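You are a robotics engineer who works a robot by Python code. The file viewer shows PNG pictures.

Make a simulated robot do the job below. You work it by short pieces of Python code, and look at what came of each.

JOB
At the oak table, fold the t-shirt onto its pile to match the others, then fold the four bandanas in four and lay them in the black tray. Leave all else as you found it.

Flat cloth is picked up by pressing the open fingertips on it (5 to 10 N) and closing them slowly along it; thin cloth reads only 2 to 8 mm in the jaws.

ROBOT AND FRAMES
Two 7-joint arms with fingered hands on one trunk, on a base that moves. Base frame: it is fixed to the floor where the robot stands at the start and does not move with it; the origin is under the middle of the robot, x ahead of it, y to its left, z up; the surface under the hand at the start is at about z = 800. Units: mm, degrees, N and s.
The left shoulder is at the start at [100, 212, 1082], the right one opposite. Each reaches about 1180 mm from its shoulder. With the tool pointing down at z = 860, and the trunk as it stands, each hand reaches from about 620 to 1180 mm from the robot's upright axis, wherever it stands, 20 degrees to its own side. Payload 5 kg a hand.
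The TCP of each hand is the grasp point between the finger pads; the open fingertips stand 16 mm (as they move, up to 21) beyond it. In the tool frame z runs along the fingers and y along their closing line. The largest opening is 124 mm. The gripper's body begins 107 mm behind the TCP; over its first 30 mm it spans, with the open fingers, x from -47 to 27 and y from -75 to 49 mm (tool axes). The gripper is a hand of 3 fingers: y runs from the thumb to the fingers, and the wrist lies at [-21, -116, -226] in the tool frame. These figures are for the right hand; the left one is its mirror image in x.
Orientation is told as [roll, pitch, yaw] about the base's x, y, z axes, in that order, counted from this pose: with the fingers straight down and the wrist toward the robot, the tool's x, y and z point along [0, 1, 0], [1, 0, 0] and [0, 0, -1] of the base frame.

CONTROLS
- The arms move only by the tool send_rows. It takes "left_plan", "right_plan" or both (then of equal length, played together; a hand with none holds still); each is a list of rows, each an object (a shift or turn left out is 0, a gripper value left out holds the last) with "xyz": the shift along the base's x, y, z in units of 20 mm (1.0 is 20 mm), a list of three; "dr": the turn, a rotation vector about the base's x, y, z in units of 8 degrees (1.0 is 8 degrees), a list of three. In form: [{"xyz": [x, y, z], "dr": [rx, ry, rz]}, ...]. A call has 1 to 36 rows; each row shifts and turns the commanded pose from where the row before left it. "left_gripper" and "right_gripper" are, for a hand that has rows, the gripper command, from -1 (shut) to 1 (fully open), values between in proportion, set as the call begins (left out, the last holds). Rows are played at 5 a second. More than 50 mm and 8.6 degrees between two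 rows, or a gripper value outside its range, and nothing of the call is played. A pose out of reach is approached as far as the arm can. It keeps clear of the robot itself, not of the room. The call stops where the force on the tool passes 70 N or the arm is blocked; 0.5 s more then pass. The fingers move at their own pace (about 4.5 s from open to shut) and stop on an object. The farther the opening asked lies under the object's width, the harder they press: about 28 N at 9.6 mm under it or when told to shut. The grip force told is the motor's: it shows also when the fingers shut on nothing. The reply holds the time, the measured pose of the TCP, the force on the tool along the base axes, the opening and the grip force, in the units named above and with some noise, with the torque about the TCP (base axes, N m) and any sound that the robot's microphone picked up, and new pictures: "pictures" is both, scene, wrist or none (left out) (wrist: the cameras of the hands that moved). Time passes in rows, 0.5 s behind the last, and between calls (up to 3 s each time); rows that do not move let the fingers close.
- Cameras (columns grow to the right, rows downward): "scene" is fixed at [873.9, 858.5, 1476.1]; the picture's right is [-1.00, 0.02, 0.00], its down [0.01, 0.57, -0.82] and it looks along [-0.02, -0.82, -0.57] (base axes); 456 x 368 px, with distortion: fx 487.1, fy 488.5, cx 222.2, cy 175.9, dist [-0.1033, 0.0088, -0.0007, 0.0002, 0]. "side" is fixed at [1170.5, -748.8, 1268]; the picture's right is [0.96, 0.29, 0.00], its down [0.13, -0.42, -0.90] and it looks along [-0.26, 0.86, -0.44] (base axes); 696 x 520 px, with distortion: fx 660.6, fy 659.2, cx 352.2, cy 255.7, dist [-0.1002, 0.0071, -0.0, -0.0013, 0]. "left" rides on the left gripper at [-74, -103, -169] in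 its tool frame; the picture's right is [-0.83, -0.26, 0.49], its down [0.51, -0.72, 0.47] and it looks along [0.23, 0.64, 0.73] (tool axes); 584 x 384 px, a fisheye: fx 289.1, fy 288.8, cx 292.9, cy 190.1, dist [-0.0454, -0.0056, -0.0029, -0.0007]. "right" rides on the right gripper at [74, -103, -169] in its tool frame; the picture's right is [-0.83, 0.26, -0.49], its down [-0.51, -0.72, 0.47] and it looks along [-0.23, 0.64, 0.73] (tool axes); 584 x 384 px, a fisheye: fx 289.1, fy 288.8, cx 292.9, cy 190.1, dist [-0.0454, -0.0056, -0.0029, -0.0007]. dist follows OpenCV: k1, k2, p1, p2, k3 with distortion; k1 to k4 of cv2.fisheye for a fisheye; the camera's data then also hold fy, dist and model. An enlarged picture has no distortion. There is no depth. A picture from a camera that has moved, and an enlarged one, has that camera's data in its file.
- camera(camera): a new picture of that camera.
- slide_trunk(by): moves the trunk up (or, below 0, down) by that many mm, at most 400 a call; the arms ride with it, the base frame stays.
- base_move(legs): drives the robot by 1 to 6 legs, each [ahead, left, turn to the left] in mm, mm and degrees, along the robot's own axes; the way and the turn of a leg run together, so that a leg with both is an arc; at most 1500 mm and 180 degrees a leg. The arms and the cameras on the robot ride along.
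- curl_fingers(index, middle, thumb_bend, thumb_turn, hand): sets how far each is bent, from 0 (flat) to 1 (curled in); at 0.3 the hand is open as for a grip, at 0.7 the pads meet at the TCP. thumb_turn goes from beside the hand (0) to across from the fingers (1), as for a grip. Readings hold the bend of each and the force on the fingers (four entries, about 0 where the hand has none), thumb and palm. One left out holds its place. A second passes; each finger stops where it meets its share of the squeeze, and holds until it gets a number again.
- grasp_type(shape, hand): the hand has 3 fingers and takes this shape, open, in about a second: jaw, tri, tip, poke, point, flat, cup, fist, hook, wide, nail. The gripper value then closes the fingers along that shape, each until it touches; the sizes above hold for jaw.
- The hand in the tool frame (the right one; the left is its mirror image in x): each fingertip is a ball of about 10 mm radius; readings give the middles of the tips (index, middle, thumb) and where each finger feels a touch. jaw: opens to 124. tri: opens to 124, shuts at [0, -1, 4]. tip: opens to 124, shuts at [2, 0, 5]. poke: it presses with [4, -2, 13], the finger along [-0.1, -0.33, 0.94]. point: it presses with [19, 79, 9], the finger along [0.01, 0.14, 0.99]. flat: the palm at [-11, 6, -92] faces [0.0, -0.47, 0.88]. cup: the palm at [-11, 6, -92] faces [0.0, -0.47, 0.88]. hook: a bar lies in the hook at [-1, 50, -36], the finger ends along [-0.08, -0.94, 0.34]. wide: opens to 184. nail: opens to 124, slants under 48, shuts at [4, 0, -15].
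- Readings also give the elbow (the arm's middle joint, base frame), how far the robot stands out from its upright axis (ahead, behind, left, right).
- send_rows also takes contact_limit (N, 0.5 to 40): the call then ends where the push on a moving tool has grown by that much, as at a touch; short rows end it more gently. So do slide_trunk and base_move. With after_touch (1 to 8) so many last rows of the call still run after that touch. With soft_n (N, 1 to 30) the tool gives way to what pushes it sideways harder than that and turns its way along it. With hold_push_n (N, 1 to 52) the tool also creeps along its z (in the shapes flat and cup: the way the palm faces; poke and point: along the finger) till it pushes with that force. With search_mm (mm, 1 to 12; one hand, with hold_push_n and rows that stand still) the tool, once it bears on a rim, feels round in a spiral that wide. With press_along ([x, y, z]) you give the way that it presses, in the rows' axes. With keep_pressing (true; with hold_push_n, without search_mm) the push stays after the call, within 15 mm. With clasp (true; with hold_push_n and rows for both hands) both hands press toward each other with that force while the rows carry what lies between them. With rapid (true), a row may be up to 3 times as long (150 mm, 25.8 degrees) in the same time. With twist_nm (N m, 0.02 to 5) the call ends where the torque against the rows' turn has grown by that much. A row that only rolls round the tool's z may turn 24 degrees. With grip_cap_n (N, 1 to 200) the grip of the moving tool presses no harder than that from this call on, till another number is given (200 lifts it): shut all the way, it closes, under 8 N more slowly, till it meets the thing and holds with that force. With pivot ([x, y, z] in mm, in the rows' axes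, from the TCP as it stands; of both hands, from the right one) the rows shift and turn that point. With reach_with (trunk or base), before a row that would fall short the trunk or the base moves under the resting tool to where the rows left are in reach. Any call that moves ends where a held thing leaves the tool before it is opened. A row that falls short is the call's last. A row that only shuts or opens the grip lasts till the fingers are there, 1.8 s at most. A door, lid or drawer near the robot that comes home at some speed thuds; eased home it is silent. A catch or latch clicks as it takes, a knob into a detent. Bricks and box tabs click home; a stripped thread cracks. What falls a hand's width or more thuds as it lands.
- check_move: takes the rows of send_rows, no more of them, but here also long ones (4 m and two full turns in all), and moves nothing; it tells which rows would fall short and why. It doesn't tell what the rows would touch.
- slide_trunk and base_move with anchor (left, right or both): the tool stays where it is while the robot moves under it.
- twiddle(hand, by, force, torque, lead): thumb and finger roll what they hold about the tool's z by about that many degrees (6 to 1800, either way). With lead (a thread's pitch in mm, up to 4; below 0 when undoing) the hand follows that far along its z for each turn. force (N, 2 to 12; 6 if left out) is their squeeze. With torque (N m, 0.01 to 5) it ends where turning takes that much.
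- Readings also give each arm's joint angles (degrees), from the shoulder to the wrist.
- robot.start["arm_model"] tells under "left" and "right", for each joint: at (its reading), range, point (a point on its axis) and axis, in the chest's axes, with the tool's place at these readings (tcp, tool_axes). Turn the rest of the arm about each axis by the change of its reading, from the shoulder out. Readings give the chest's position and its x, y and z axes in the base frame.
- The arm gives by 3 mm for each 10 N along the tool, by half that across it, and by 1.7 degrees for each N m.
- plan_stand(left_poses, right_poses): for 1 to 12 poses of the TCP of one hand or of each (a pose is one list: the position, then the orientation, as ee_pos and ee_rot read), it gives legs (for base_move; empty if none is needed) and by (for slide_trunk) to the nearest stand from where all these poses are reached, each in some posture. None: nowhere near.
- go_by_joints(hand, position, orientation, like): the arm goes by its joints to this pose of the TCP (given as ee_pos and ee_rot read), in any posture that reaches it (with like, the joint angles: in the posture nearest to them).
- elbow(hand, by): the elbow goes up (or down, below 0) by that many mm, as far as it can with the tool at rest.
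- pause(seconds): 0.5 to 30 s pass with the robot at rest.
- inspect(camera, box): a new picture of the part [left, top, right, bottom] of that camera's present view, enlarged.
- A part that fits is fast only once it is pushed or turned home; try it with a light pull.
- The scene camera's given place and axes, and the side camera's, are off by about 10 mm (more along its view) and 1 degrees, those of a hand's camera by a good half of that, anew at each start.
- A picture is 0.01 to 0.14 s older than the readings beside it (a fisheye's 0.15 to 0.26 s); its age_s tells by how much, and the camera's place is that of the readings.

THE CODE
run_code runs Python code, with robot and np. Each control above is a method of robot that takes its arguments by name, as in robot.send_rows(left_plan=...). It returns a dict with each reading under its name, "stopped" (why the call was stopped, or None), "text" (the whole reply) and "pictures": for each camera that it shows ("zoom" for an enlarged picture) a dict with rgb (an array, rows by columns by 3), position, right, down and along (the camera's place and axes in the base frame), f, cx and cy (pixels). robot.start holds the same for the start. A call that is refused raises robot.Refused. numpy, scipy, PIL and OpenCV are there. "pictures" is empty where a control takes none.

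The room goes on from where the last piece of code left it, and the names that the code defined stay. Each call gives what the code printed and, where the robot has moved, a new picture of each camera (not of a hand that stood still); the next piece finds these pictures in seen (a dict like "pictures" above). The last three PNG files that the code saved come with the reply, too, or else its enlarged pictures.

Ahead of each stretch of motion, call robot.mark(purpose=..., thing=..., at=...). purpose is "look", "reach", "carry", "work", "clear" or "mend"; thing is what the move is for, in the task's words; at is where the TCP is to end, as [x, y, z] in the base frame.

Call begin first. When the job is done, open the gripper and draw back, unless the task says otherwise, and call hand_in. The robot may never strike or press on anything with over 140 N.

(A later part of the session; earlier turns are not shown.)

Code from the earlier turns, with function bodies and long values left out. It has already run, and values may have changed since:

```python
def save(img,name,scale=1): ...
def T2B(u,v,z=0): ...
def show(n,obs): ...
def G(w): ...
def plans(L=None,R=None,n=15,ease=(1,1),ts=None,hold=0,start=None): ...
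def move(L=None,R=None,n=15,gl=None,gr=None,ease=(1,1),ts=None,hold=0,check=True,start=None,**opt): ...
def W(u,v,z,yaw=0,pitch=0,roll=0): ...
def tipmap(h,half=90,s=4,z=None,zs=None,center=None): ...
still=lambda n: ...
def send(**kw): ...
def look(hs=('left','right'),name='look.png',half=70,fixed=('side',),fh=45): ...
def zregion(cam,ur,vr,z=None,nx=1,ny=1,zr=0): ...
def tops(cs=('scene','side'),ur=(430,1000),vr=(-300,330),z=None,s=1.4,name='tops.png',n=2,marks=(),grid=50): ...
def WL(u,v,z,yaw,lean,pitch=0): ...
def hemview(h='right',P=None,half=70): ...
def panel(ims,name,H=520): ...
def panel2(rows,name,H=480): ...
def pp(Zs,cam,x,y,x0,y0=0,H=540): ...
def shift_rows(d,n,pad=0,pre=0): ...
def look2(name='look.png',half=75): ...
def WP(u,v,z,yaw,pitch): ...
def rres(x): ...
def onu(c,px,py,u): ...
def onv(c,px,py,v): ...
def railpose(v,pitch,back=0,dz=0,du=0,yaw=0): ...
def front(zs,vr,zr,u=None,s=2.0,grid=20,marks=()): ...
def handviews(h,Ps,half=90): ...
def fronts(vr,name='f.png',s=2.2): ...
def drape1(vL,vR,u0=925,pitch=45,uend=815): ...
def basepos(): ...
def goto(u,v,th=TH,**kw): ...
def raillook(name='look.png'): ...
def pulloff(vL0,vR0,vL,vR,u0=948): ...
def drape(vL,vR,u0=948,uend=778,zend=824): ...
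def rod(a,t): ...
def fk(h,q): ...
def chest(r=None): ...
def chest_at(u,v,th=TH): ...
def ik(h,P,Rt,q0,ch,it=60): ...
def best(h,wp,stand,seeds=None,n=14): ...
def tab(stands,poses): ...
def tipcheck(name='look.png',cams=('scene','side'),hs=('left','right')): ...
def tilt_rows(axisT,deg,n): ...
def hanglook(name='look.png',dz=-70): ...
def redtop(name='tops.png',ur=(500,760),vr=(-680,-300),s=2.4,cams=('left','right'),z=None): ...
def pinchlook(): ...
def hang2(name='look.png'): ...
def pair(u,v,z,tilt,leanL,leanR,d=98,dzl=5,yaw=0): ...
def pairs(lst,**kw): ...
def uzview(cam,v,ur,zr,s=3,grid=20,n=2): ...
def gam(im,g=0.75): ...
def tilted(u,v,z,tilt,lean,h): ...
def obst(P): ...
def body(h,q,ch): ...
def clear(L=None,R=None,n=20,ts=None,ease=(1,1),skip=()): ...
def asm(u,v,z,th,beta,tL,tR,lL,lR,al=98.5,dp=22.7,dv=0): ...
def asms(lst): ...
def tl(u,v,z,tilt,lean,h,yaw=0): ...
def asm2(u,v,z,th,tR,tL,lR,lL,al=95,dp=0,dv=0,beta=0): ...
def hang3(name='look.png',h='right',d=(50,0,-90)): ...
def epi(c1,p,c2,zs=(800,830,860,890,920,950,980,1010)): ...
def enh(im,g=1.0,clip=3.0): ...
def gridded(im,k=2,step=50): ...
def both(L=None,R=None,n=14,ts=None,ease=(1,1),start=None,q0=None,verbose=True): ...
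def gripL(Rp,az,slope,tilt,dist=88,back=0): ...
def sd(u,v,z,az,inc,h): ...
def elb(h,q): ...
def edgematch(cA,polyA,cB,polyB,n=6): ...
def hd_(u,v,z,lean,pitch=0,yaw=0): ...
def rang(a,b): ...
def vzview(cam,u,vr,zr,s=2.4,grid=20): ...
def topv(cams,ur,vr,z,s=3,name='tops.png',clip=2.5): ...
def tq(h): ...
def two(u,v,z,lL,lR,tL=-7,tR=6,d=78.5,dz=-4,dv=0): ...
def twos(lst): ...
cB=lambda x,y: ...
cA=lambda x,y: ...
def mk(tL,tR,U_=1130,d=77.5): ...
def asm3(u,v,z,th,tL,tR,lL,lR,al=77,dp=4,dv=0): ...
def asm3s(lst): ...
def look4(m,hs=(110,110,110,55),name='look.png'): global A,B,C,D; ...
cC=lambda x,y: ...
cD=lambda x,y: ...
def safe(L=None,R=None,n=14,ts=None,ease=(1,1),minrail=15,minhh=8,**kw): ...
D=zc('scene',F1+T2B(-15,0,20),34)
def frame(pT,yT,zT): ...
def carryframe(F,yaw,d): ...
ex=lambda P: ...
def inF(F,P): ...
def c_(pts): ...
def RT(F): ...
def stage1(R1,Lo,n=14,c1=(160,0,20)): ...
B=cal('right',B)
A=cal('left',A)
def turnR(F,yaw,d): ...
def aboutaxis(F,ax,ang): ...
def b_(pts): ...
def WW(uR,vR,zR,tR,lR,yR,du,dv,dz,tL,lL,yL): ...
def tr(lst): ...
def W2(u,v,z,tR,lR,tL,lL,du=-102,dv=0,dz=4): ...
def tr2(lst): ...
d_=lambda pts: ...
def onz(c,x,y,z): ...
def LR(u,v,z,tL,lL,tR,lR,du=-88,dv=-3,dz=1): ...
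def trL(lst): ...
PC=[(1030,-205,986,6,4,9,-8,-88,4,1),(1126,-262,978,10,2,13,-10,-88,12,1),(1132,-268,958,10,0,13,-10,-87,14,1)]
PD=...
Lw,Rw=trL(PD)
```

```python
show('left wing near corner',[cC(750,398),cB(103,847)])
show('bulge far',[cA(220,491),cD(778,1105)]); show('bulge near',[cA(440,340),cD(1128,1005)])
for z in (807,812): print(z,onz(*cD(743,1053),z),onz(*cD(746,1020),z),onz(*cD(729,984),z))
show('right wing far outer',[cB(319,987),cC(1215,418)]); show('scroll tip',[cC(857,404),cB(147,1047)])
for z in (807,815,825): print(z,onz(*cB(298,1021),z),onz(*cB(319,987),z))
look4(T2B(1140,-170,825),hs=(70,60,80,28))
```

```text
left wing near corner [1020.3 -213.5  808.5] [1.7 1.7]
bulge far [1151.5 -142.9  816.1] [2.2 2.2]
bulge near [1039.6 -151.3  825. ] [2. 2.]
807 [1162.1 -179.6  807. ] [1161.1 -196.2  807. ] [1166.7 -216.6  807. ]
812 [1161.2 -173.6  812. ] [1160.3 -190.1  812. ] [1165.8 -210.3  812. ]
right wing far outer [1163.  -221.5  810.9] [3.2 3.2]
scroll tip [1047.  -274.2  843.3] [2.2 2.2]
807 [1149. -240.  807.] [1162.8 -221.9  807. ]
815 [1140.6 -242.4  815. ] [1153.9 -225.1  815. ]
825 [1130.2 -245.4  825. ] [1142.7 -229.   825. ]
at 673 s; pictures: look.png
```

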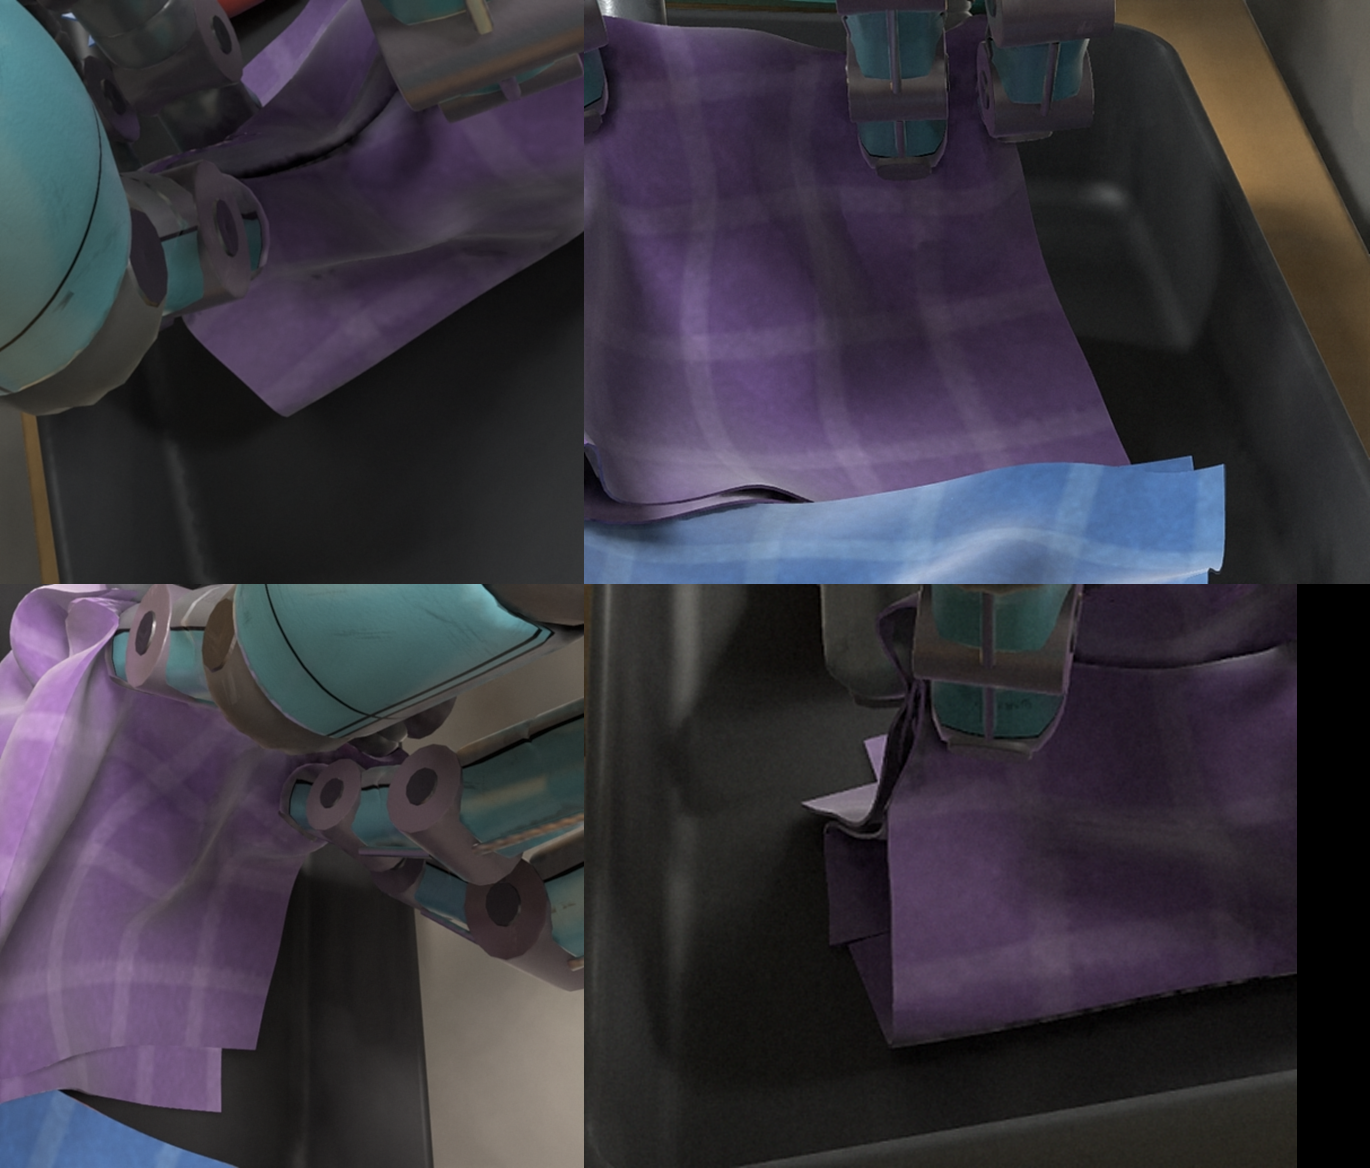

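```python
PE=[(1128,-176,935,9,6,12,-10,-87,4,3),(1128,-225,978,10,10,13,-10,-87,8,4),(1127,-320,976,11,14,14,-8,-87,10,5),(1127,-338,962,11,16,14,-6,-87,10,6)]
Lw,Rw=trL(PE); both(Lw,Rw,n=16)
robot.mark(purpose='mend',thing='purple bandana: free the tucked hem',at=Lw[-1][0].tolist())
r=safe(Lw,Rw,n=17,minhh=0,hold=2)
look4(T2B(1090,-335,890),hs=(130,100,130,55))
```

```text
hand-hand (15, 'palm', 'palm', 0) margin {'left': 37, 'right': 40} err {'left': np.float64(0.0), 'right': np.float64(0.0)} {'l:rail': (47, 'fore', 7), 'r:rail': (55, 'wrist', 12), 'r:tray': (51, 'fing', 0)}
>> ["left joints allow a turn about the tool's z of: [30.0, -100.0]", "right joints allow a turn about the tool's z of: [210.0, -120.0]"]
t=676.4 stopped=None base=[227.8, -290.4, 13.4] chest=[305.8, -272.0, 1097.4]
 left: T=[1127.0, -338.1, 967.0] rpyT=[11.7, -15.4, -93.1] F=[-1.0, 0.0, 0.9] w=0.9 grip=28.7 ff=[0.1, 0.0, 0.0, 0.0, 0.0, 0.0] elbowT=[712.0, 13.0, 1080.0] q=[124.3, 20.2, -74.3, 50.6, 122.5, -68.1, -71.5]
    tips=[[-11.4, 10.4, 4.5], [15.1, 3.8, 1.7], [-2.8, -7.5, 1.5]] tipsT=[[1116.1, -349.4, 963.3], [1141.9, -342.2, 969.4], [1124.9, -331.3, 963.0]]
 right: T=[1040.0, -327.8, 967.3] rpyT=[-14.1, -5.7, 91.4] F=[-0.2, 0.1, 0.0] w=0.0 grip=27.8 ff=[0.0, 0.0, 0.1, 0.0, 0.1, 0.0] elbowT=[684.0, -758.0, 1104.0] q=[127.9, 30.9, -81.2, 77.1, 112.0, -60.8, -53.0]
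    tips=[[8.7, 4.3, 5.3], [-16.7, 0.7, 3.7], [0.6, -13.1, 4.2]] tipsT=[[1032.7, -323.0, 960.5], [1057.0, -326.8, 967.8], [1040.7, -340.4, 961.8]]
at 677 s; pictures: scene, right, left, side, look.png
```

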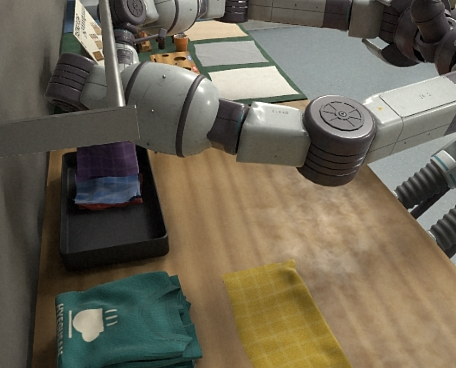

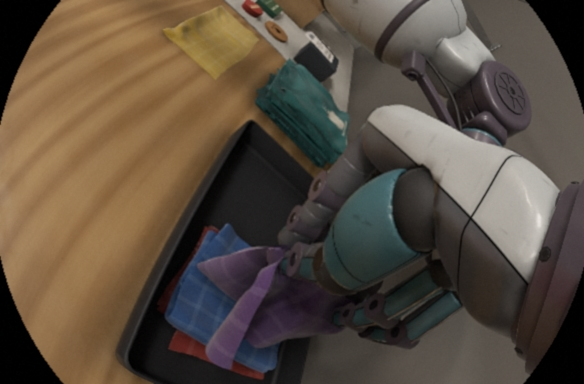

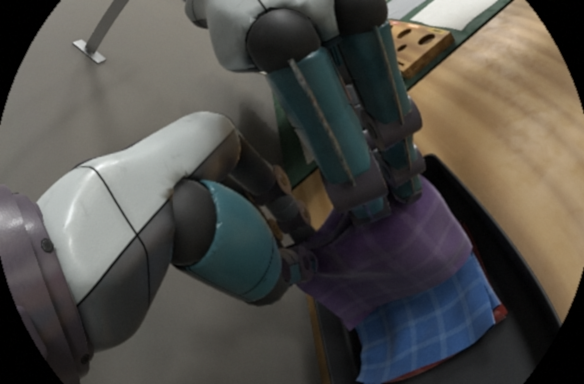

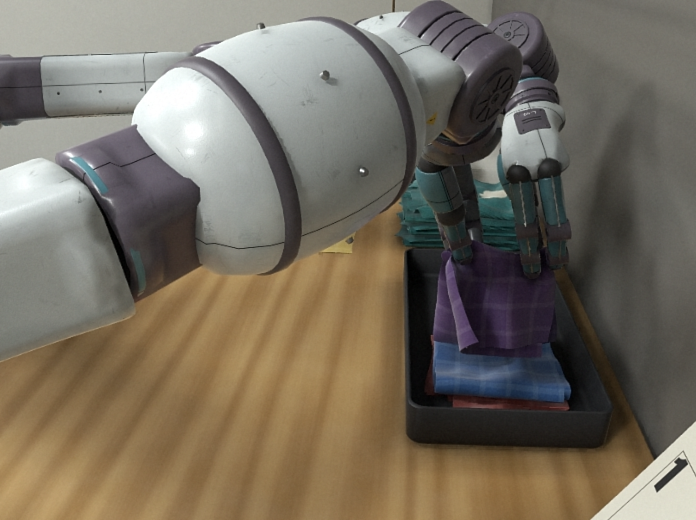

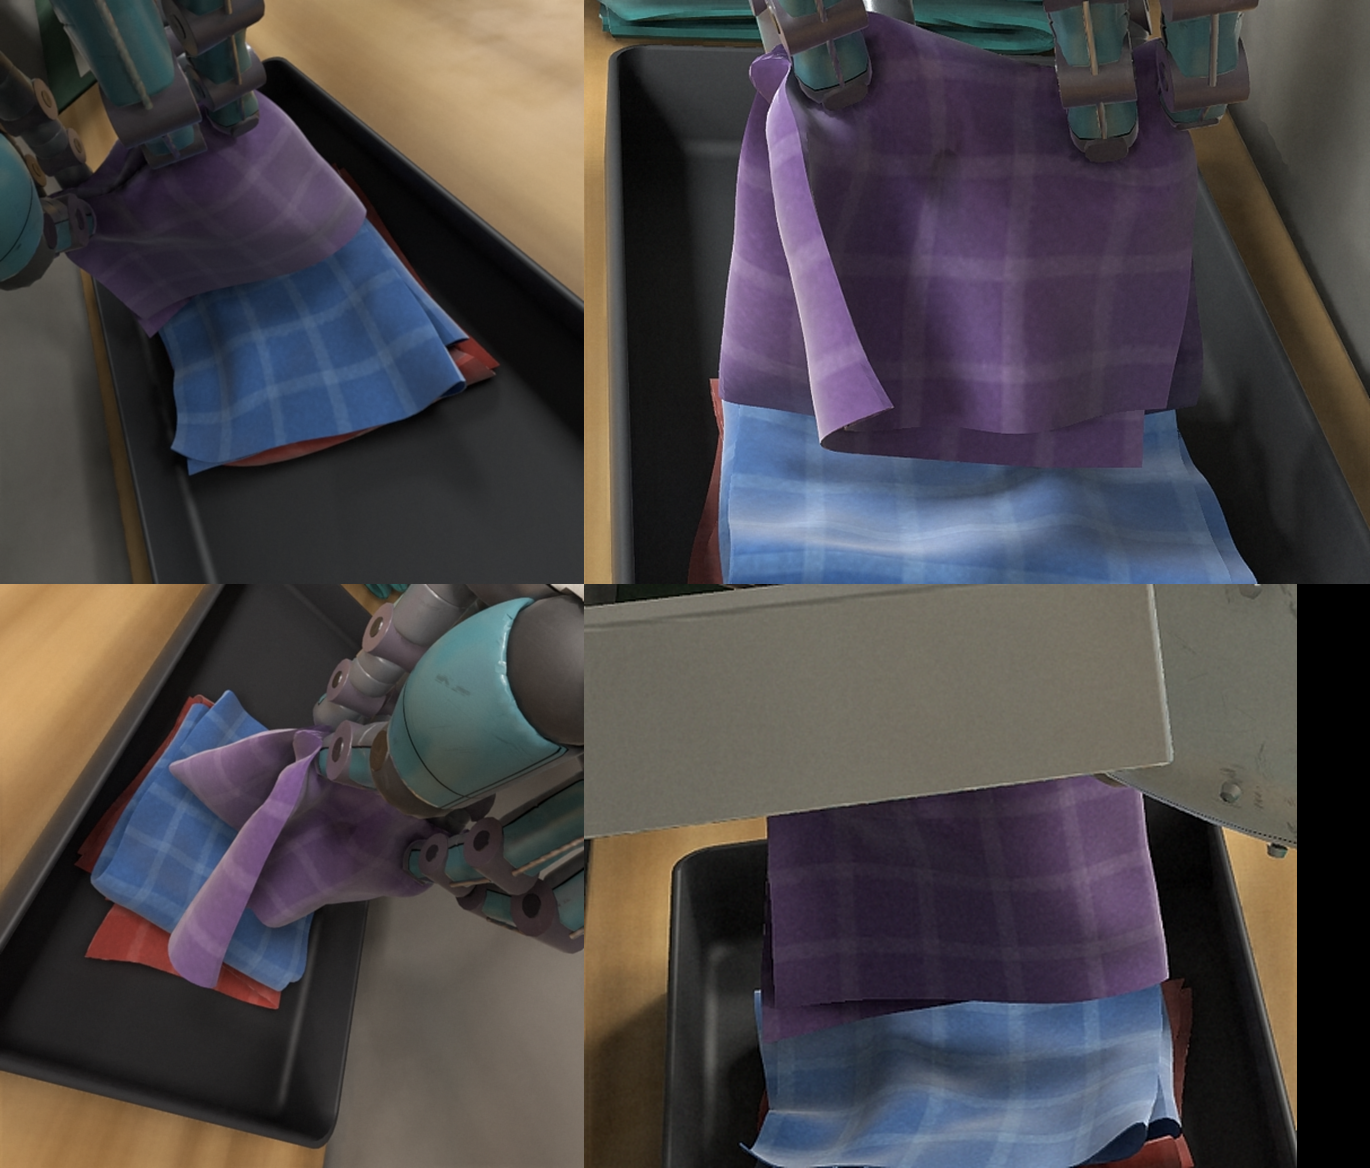

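```python
PD=[(1127,-326,951,11,17,14,-6,-87,9,5),(1127,-284,941,10,18,13,-6,-87,7,4),(1127,-246,927,10,18,13,-6,-87,5,4),(1128,-212,906,9,16,12,-6,-87,4,3),(1128,-185,884,9,12,12,-7,-87,3,2)]
Lw,Rw=trL(PD); both(Lw,Rw,n=16)
robot.mark(purpose='carry',thing='purple bandana: lay it in the tray',at=T2B(1128,-138,845).tolist())
r=safe(Lw,Rw,n=20,minhh=0,hold=1)
look4(T2B(1090,-230,850),hs=(130,90,130,55))
```

```text
hand-hand (16, 'palm', 'palm', 0) margin {'left': 38, 'right': 41} err {'left': np.float64(0.0), 'right': np.float64(0.0)} {'r:tray': (49, 'fing', 15)}
>> ["left joints allow a turn about the tool's z of: [30.0, -100.0]", "right joints allow a turn about the tool's z of: [130.0, -80.0]"]
t=681.1 stopped=None base=[227.8, -290.4, 13.4] chest=[306.2, -272.3, 1095.9]
 left: T=[1127.5, -184.6, 888.6] rpyT=[9.0, -12.2, -92.2] F=[-0.6, -0.3, 0.4] w=0.9 grip=28.5 ff=[0.0, 0.1, 0.0, 0.0, 0.0, 0.0] elbowT=[689.0, 74.0, 1047.0] q=[120.2, 28.0, -73.8, 47.1, 122.9, -75.5, -80.7]
    tips=[[-11.4, 10.4, 4.5], [15.1, 3.8, 1.7], [-2.8, -7.5, 1.5]] tipsT=[[1116.6, -195.7, 884.7], [1142.6, -188.7, 890.1], [1125.3, -177.6, 885.1]]
 right: T=[1040.3, -182.0, 886.3] rpyT=[-11.9, -6.5, 91.2] F=[-0.4, 0.0, 0.1] w=0.0 grip=27.6 ff=[0.0, 0.1, 0.0, 0.0, 0.0, 0.0] elbowT=[723.0, -653.0, 1073.0] q=[124.5, 17.5, -85.3, 70.1, 108.8, -53.3, -48.6]
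    tips=[[8.7, 4.3, 5.3], [-16.7, 0.7, 3.7], [0.6, -13.1, 4.2]] tipsT=[[1032.8, -177.1, 879.9], [1057.4, -181.0, 886.2], [1040.9, -194.6, 880.6]]
at 681 s; pictures: scene, right, left, side, look.png
```

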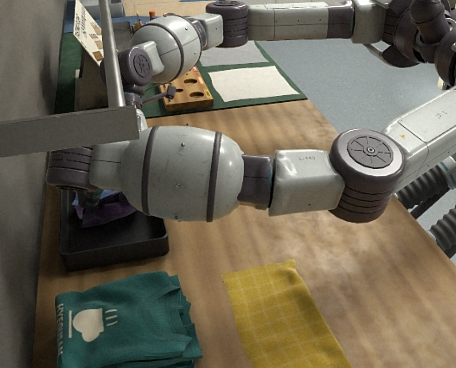

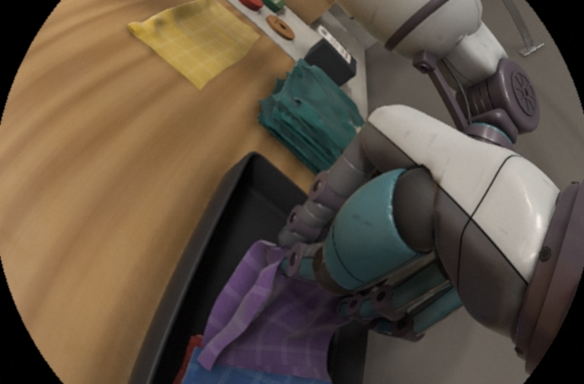

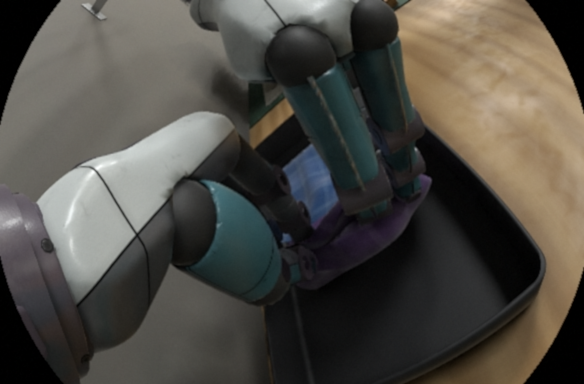

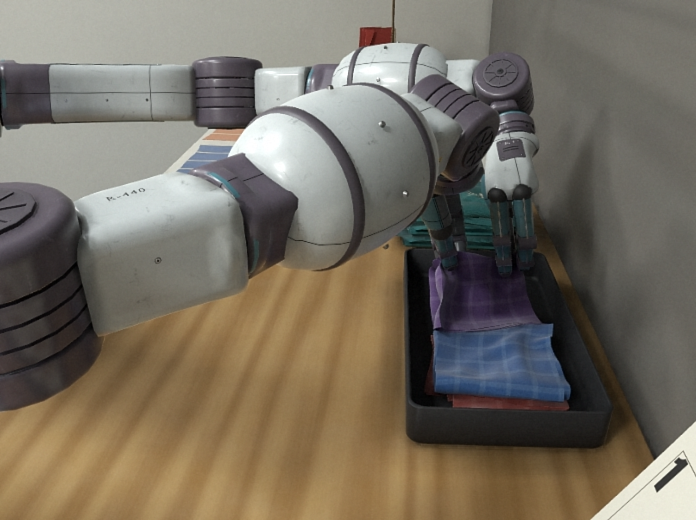

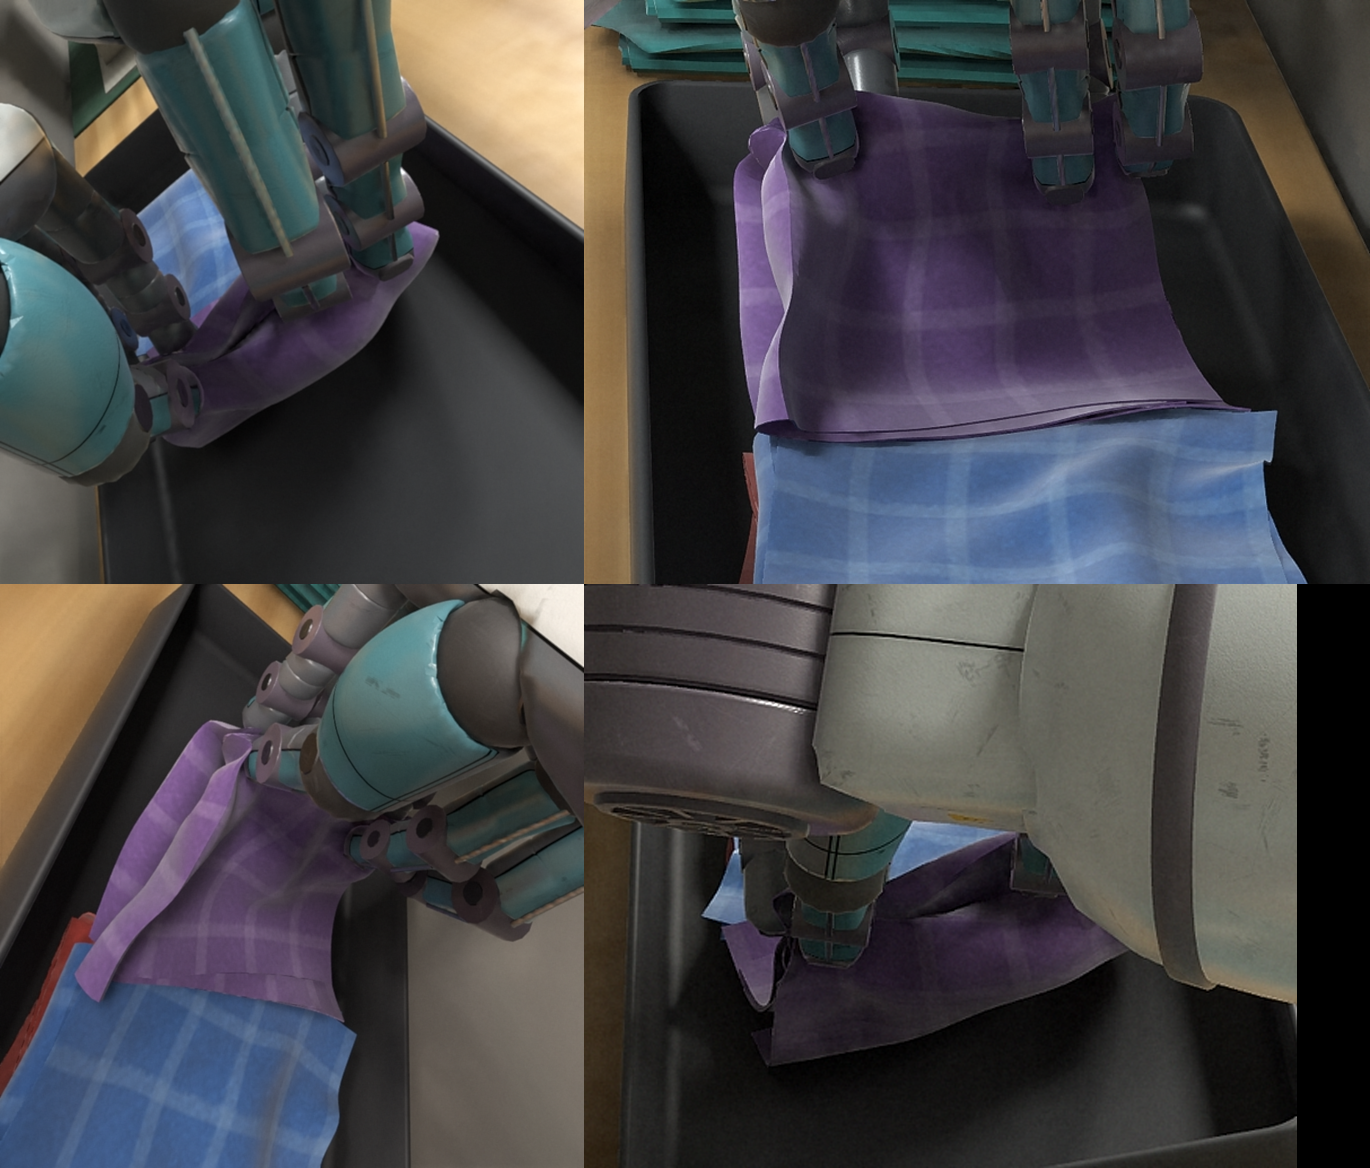

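```python
for z in (807,815,825): print(z,onz(*cD(752,1032),z),onz(*cD(770,1065),z))
show('bulge far',[cA(197,447),cD(770,1065)])
show('top far corners',[cC(1250,409),cB(344,1022)])
look4(T2B(1145,-205,825),hs=(70,60,80,24))
save(gridded(enh(D['rgb'],clip=5),2.2),'d.png')
```

```text
807 [1161.2 -220.6  807. ] [1155.4 -201.6  807. ]
815 [1159.8 -210.5  815. ] [1154.  -191.7  815. ]
825 [1158.1 -197.8  825. ] [1152.4 -179.3  825. ]
bulge far [1155.4 -189.9  819.9] [3.2 3.2]
top far corners [1168.2 -256.1  826.8] [2.4 2.4]
at 681 s; pictures: look.png, d.png
```

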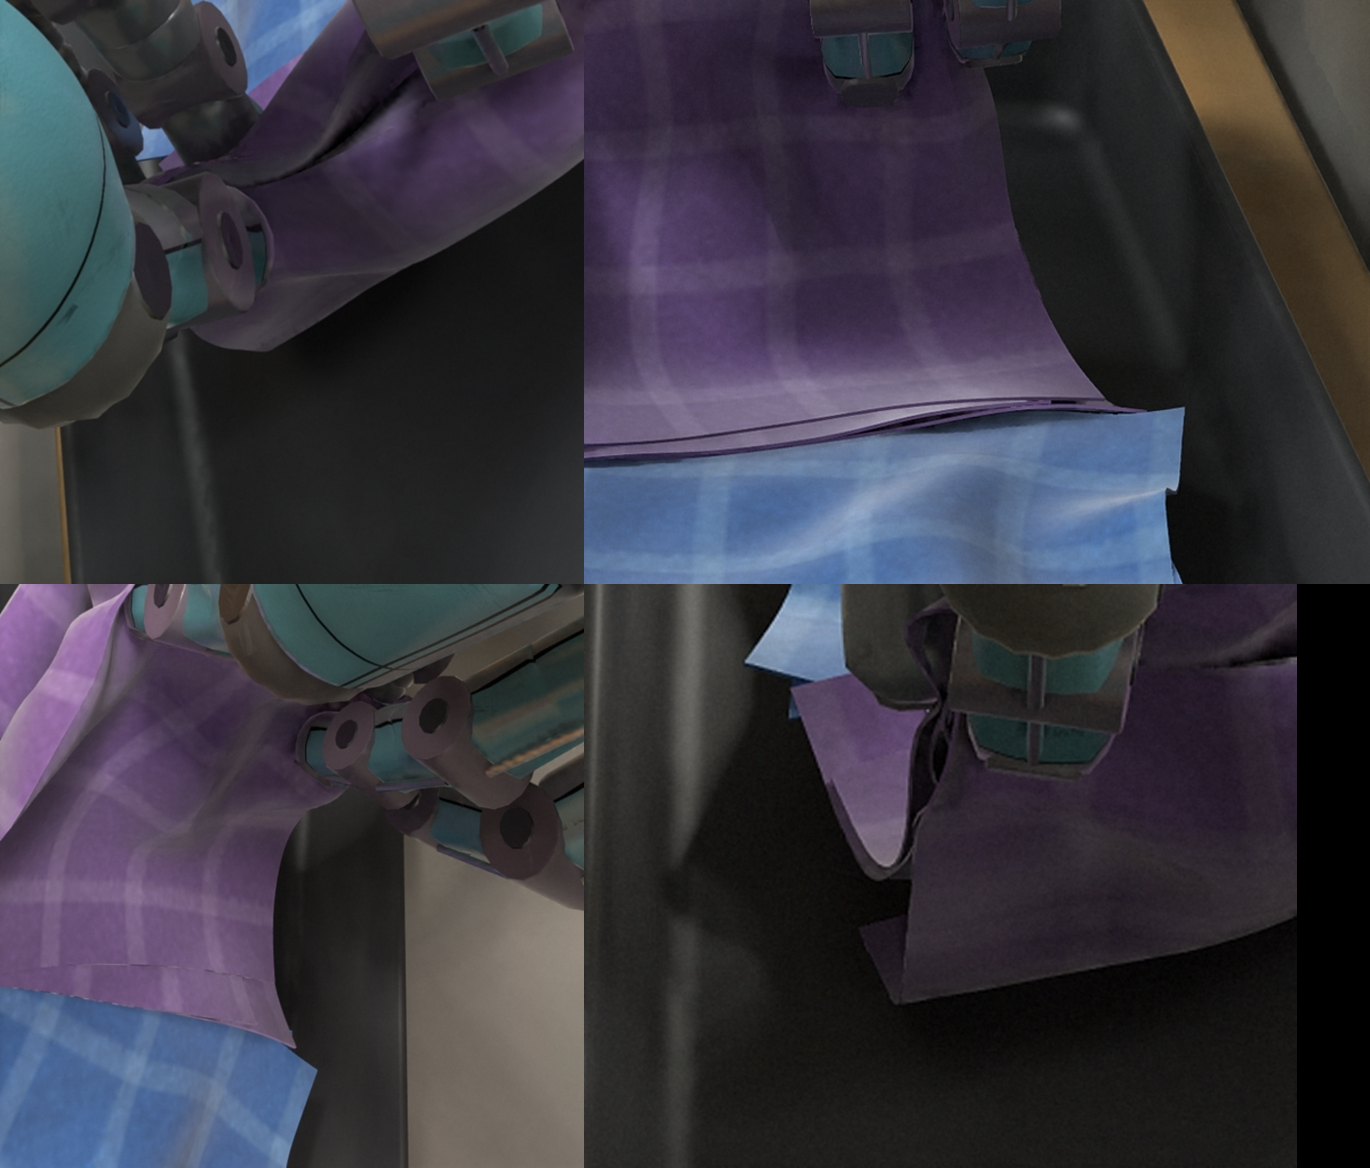

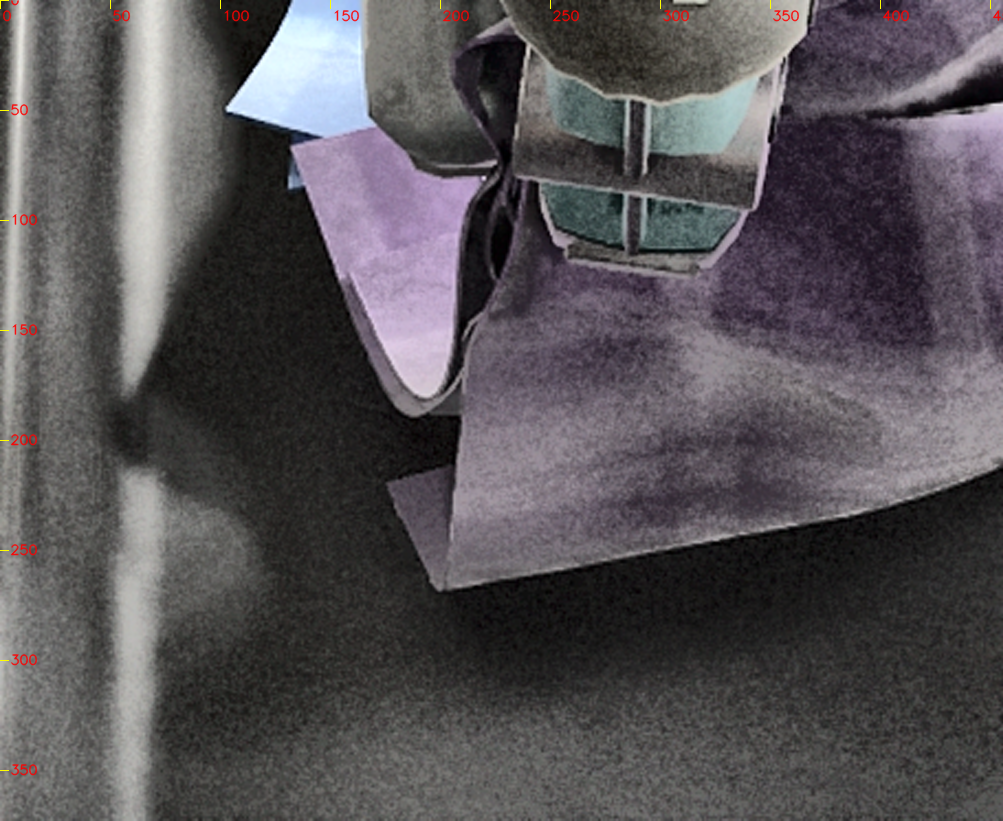

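```python
PD=[(1128,-160,862,8,6,11,-9,-87,2,2),(1128,-138,834,8,0,11,-12,-87,0,1)]
Lw,Rw=trL(PD); both(Lw,Rw,n=8)
r=safe(Lw,Rw,n=9,minhh=0,hold=1)
look4(T2B(1090,-180,830),hs=(130,90,130,55))
```

```text
hand-hand (14, 'palm', 'palm', 5) margin {'left': 39, 'right': 37} err {'left': np.float64(0.0), 'right': np.float64(0.0)} {'l:table': (37, 'fing', 7), 'l:tray': (11, 'thumb', 7), 'r:table': (34, 'thumb', 7), 'r:tray': (15, 'fing', 7)}
>> ["left joints allow a turn about the tool's z of: [30.0, -90.0]", "right joints allow a turn about the tool's z of: [30.0, -60.0]"]
t=683.5 stopped=None base=[227.8, -290.5, 13.4] chest=[305.6, -272.3, 1096.6]
 left: T=[1128.6, -138.8, 839.4] rpyT=[8.3, 0.2, -89.9] F=[-0.5, -0.6, 0.1] w=0.9 grip=27.6 ff=[0.0, 0.1, 0.1, 0.1, 0.1, 0.0] elbowT=[686.0, 80.0, 1052.0] q=[121.2, 28.8, -80.3, 47.7, 115.4, -74.7, -78.5]
    tips=[[-11.4, 10.4, 4.5], [15.1, 3.8, 1.7], [-2.8, -7.5, 1.5]] tipsT=[[1118.0, -149.2, 833.3], [1143.8, -142.5, 839.9], [1126.0, -131.3, 837.5]]
 right: T=[1041.3, -137.9, 835.6] rpyT=[-11.2, -11.8, 92.5] F=[-0.5, -0.2, 0.4] w=0.0 grip=28.1 ff=[0.1, 0.0, 0.0, 0.0, 0.1, 0.0] elbowT=[724.0, -623.0, 1026.0] q=[118.6, 13.9, -83.1, 65.9, 110.5, -49.3, -54.2]
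    tips=[[8.7, 4.3, 5.3], [-16.7, 0.7, 3.7], [0.6, -13.1, 4.2]] tipsT=[[1033.5, -132.7, 829.7], [1058.3, -136.4, 835.4], [1042.0, -149.9, 828.8]]
at 684 s; pictures: scene, right, left, side, look.png
```

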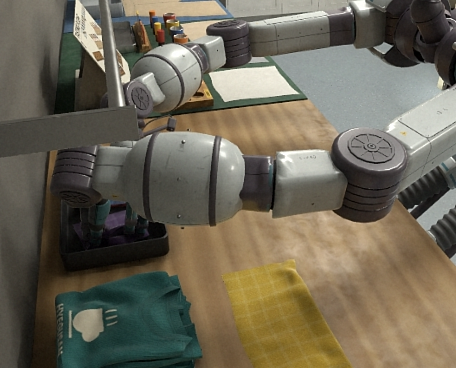

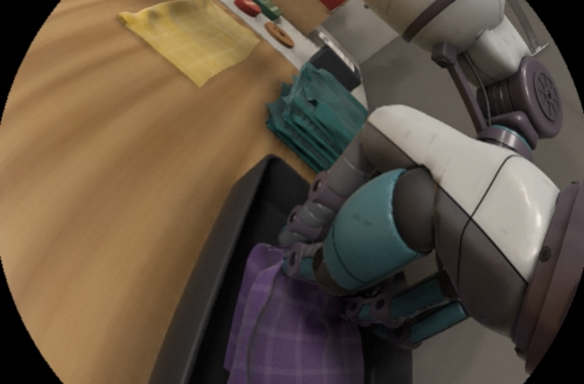

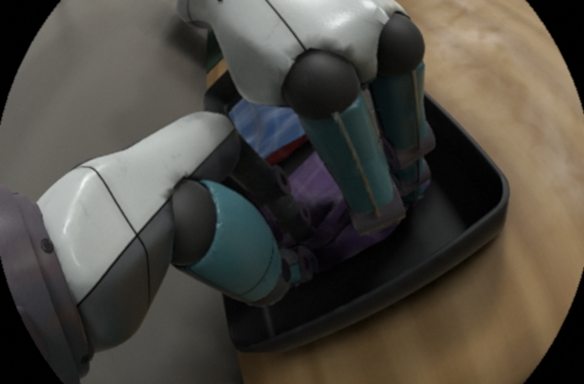

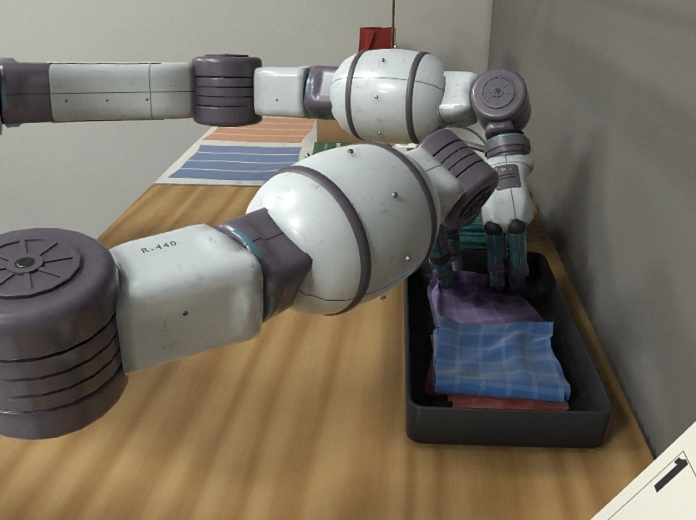

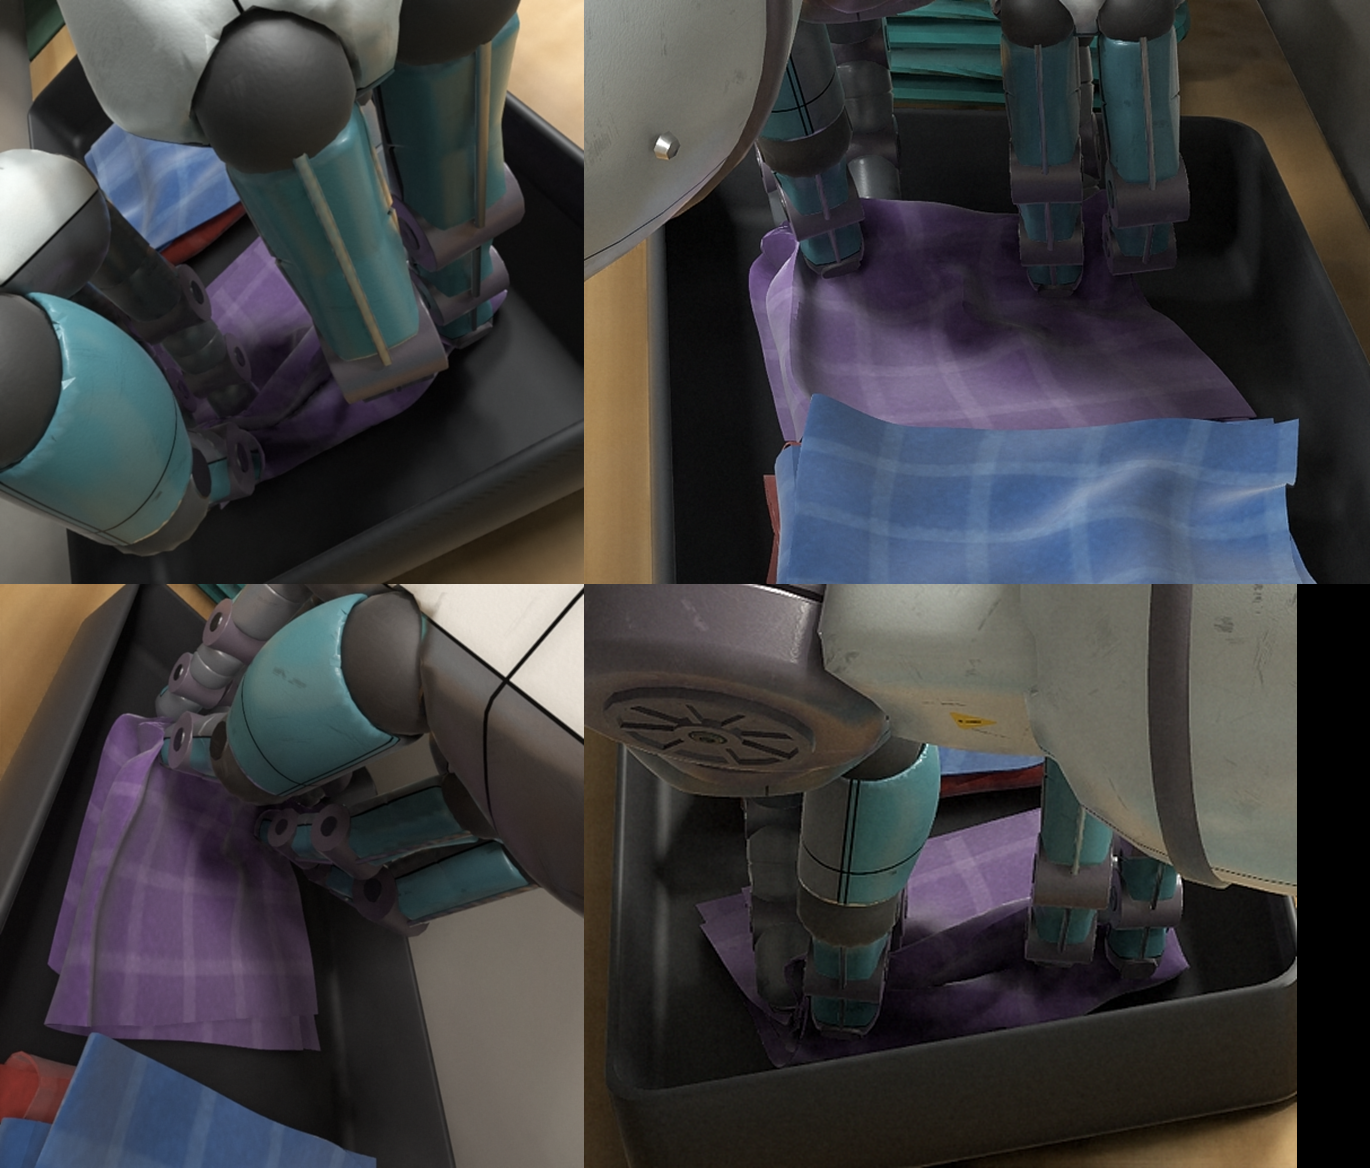

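```python
PD=[(1128,-143,837,8,0,11,-12,-87,0,1),(1128,-146,842,8,0,11,-12,-87,0,1),(1126,-142,880,8,0,11,-10,-88,0,1),(1095,-110,935,8,4,10,-6,-96,0,1)]
Lw,Rw=trL(PD); ts=[0.2,0.4,0.7,1]; both(Lw,Rw,n=16,ts=ts)
robot.mark(purpose='clear',thing='purple bandana',at=Lw[-1][0].tolist())
r=safe(Lw,Rw,n=17,ts=ts,minhh=0,gl=24,gr=24,hold=1)
look4(T2B(1090,-170,820),hs=(130,90,130,55))
```

```text
hand-hand (13, 'palm', 'palm', 0) margin {'left': 35, 'right': 35} err {'left': np.float64(0.0), 'right': np.float64(0.1)} {'l:table': (38, 'fing', 0), 'l:tray': (12, 'thumb', 0), 'r:table': (35, 'thumb', 0), 'r:tray': (16, 'fing', 0)}
>> ["left joints allow a turn about the tool's z of: [50.0, -90.0]", "right joints allow a turn about the tool's z of: [110.0, -80.0]"]
t=688.2 stopped=None base=[227.8, -290.5, 13.4] chest=[305.7, -272.2, 1097.4]
 left: T=[1094.6, -109.3, 938.8] rpyT=[7.7, -4.0, -90.3] F=[0.2, -0.1, -0.2] w=24.5 grip=0.0 ff=[0.1, 0.1, 0.0, 0.0, 0.1, 0.0] elbowT=[661.0, 129.0, 1091.0] q=[126.0, 35.4, -78.7, 55.0, 120.2, -79.2, -74.4]
    tips=[[-7.9, 21.6, 5.5], [15.4, 22.7, 5.3], [-0.7, -22.9, 2.5]] tipsT=[[1087.4, -131.3, 933.8], [1110.5, -132.3, 937.2], [1094.4, -86.7, 934.6]]
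 right: T=[998.8, -109.5, 935.1] rpyT=[-10.2, -6.2, 91.2] F=[-0.2, -0.1, 0.1] w=25.7 grip=0.1 ff=[0.1, 0.0, 0.1, 0.0, 0.0, 0.0] elbowT=[729.0, -611.0, 1110.0] q=[128.9, 12.5, -86.5, 71.6, 108.5, -53.5, -39.6]
    tips=[[7.6, 22.2, 5.7], [-15.8, 21.6, 5.3], [-0.4, -22.9, 2.8]] tipsT=[[991.8, -86.9, 930.6], [1014.8, -87.5, 935.0], [1000.1, -132.0, 930.0]]
at 688 s; pictures: scene, right, left, side, look.png
```

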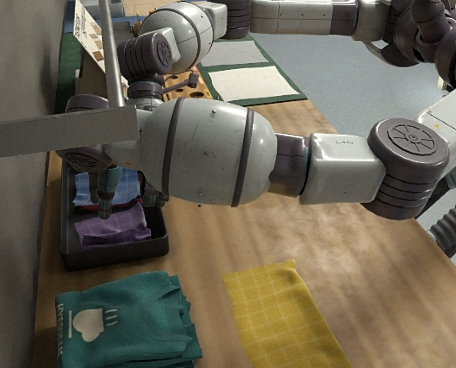

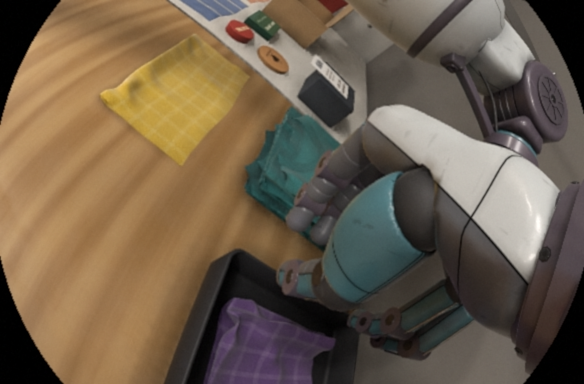

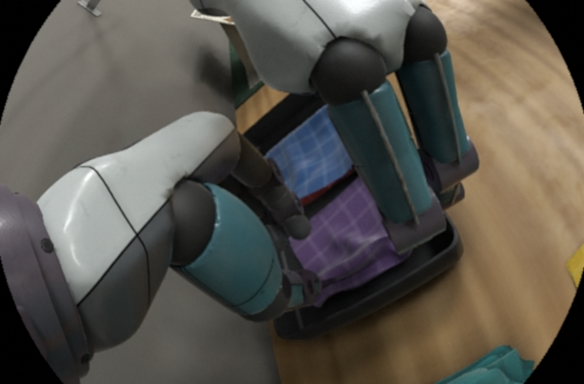

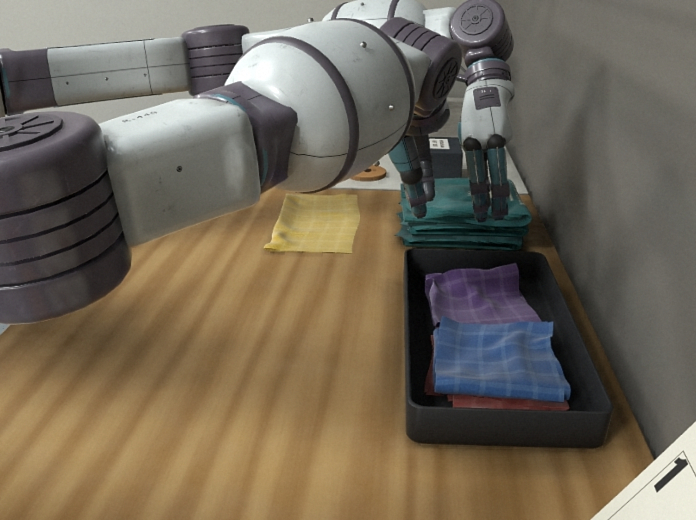

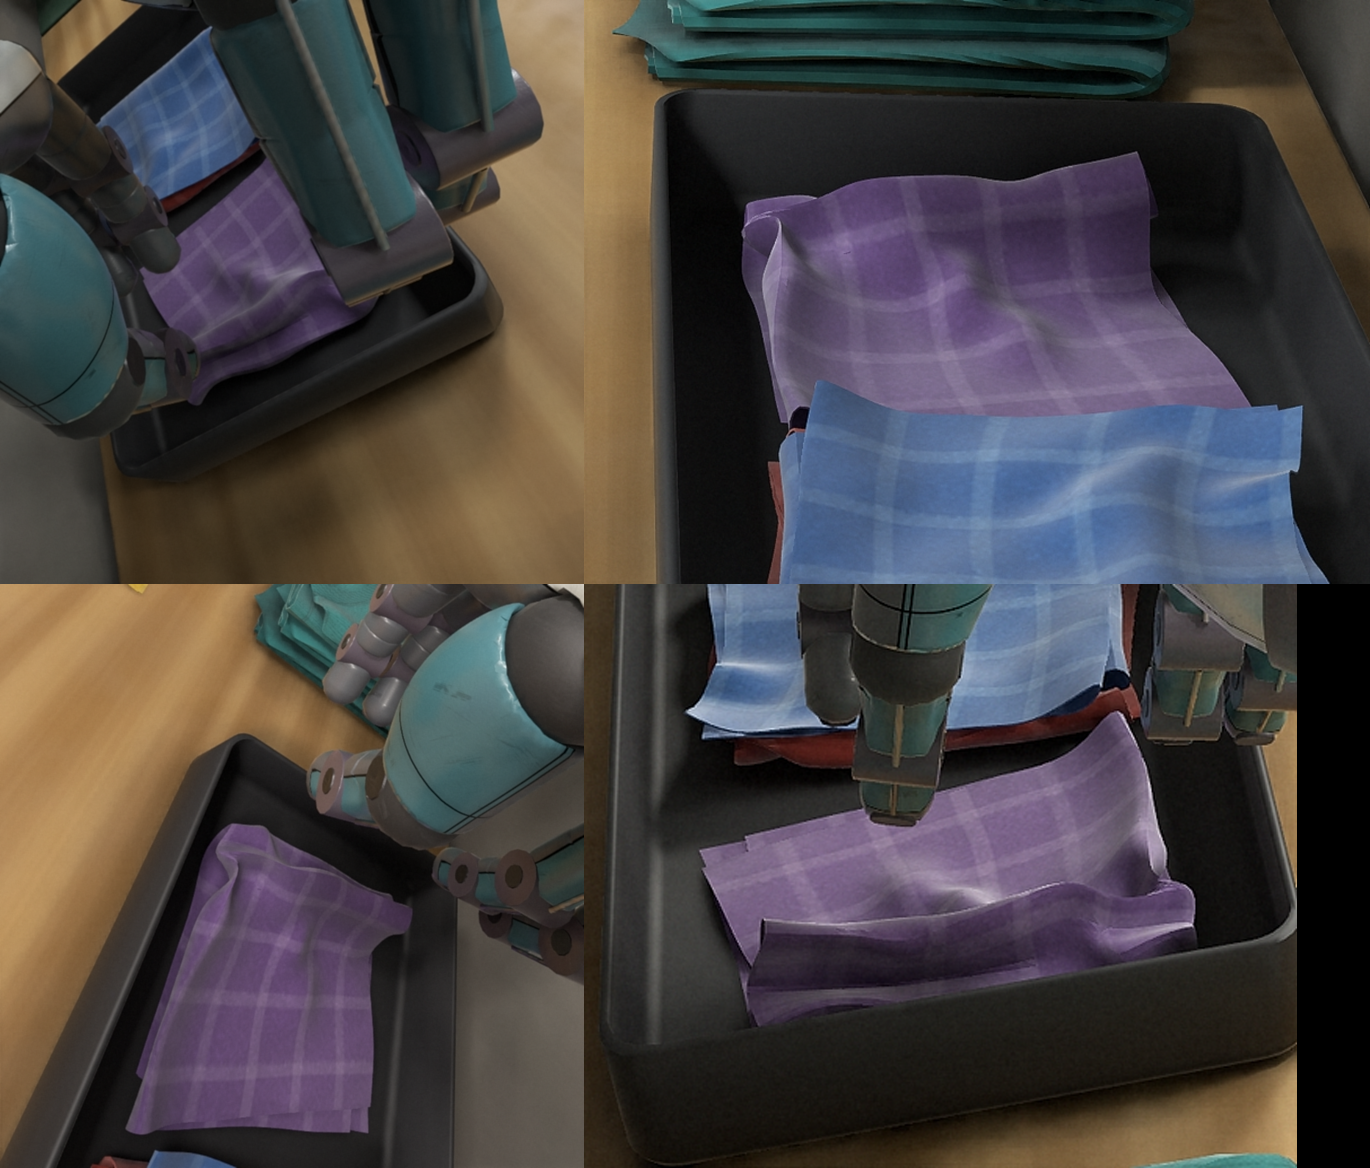

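```python
look4(T2B(1100,-135,822),hs=(70,62,75,36))
save(gridded(enh(D['rgb'],clip=4),2.6),'d.png'); save(gridded(enh(A['rgb'],clip=4),1.8),'a.png'); save(gridded(enh(B['rgb'],clip=4),1.8),'b.png')
```

```text
at 688 s; pictures: d.png, a.png, b.png
```

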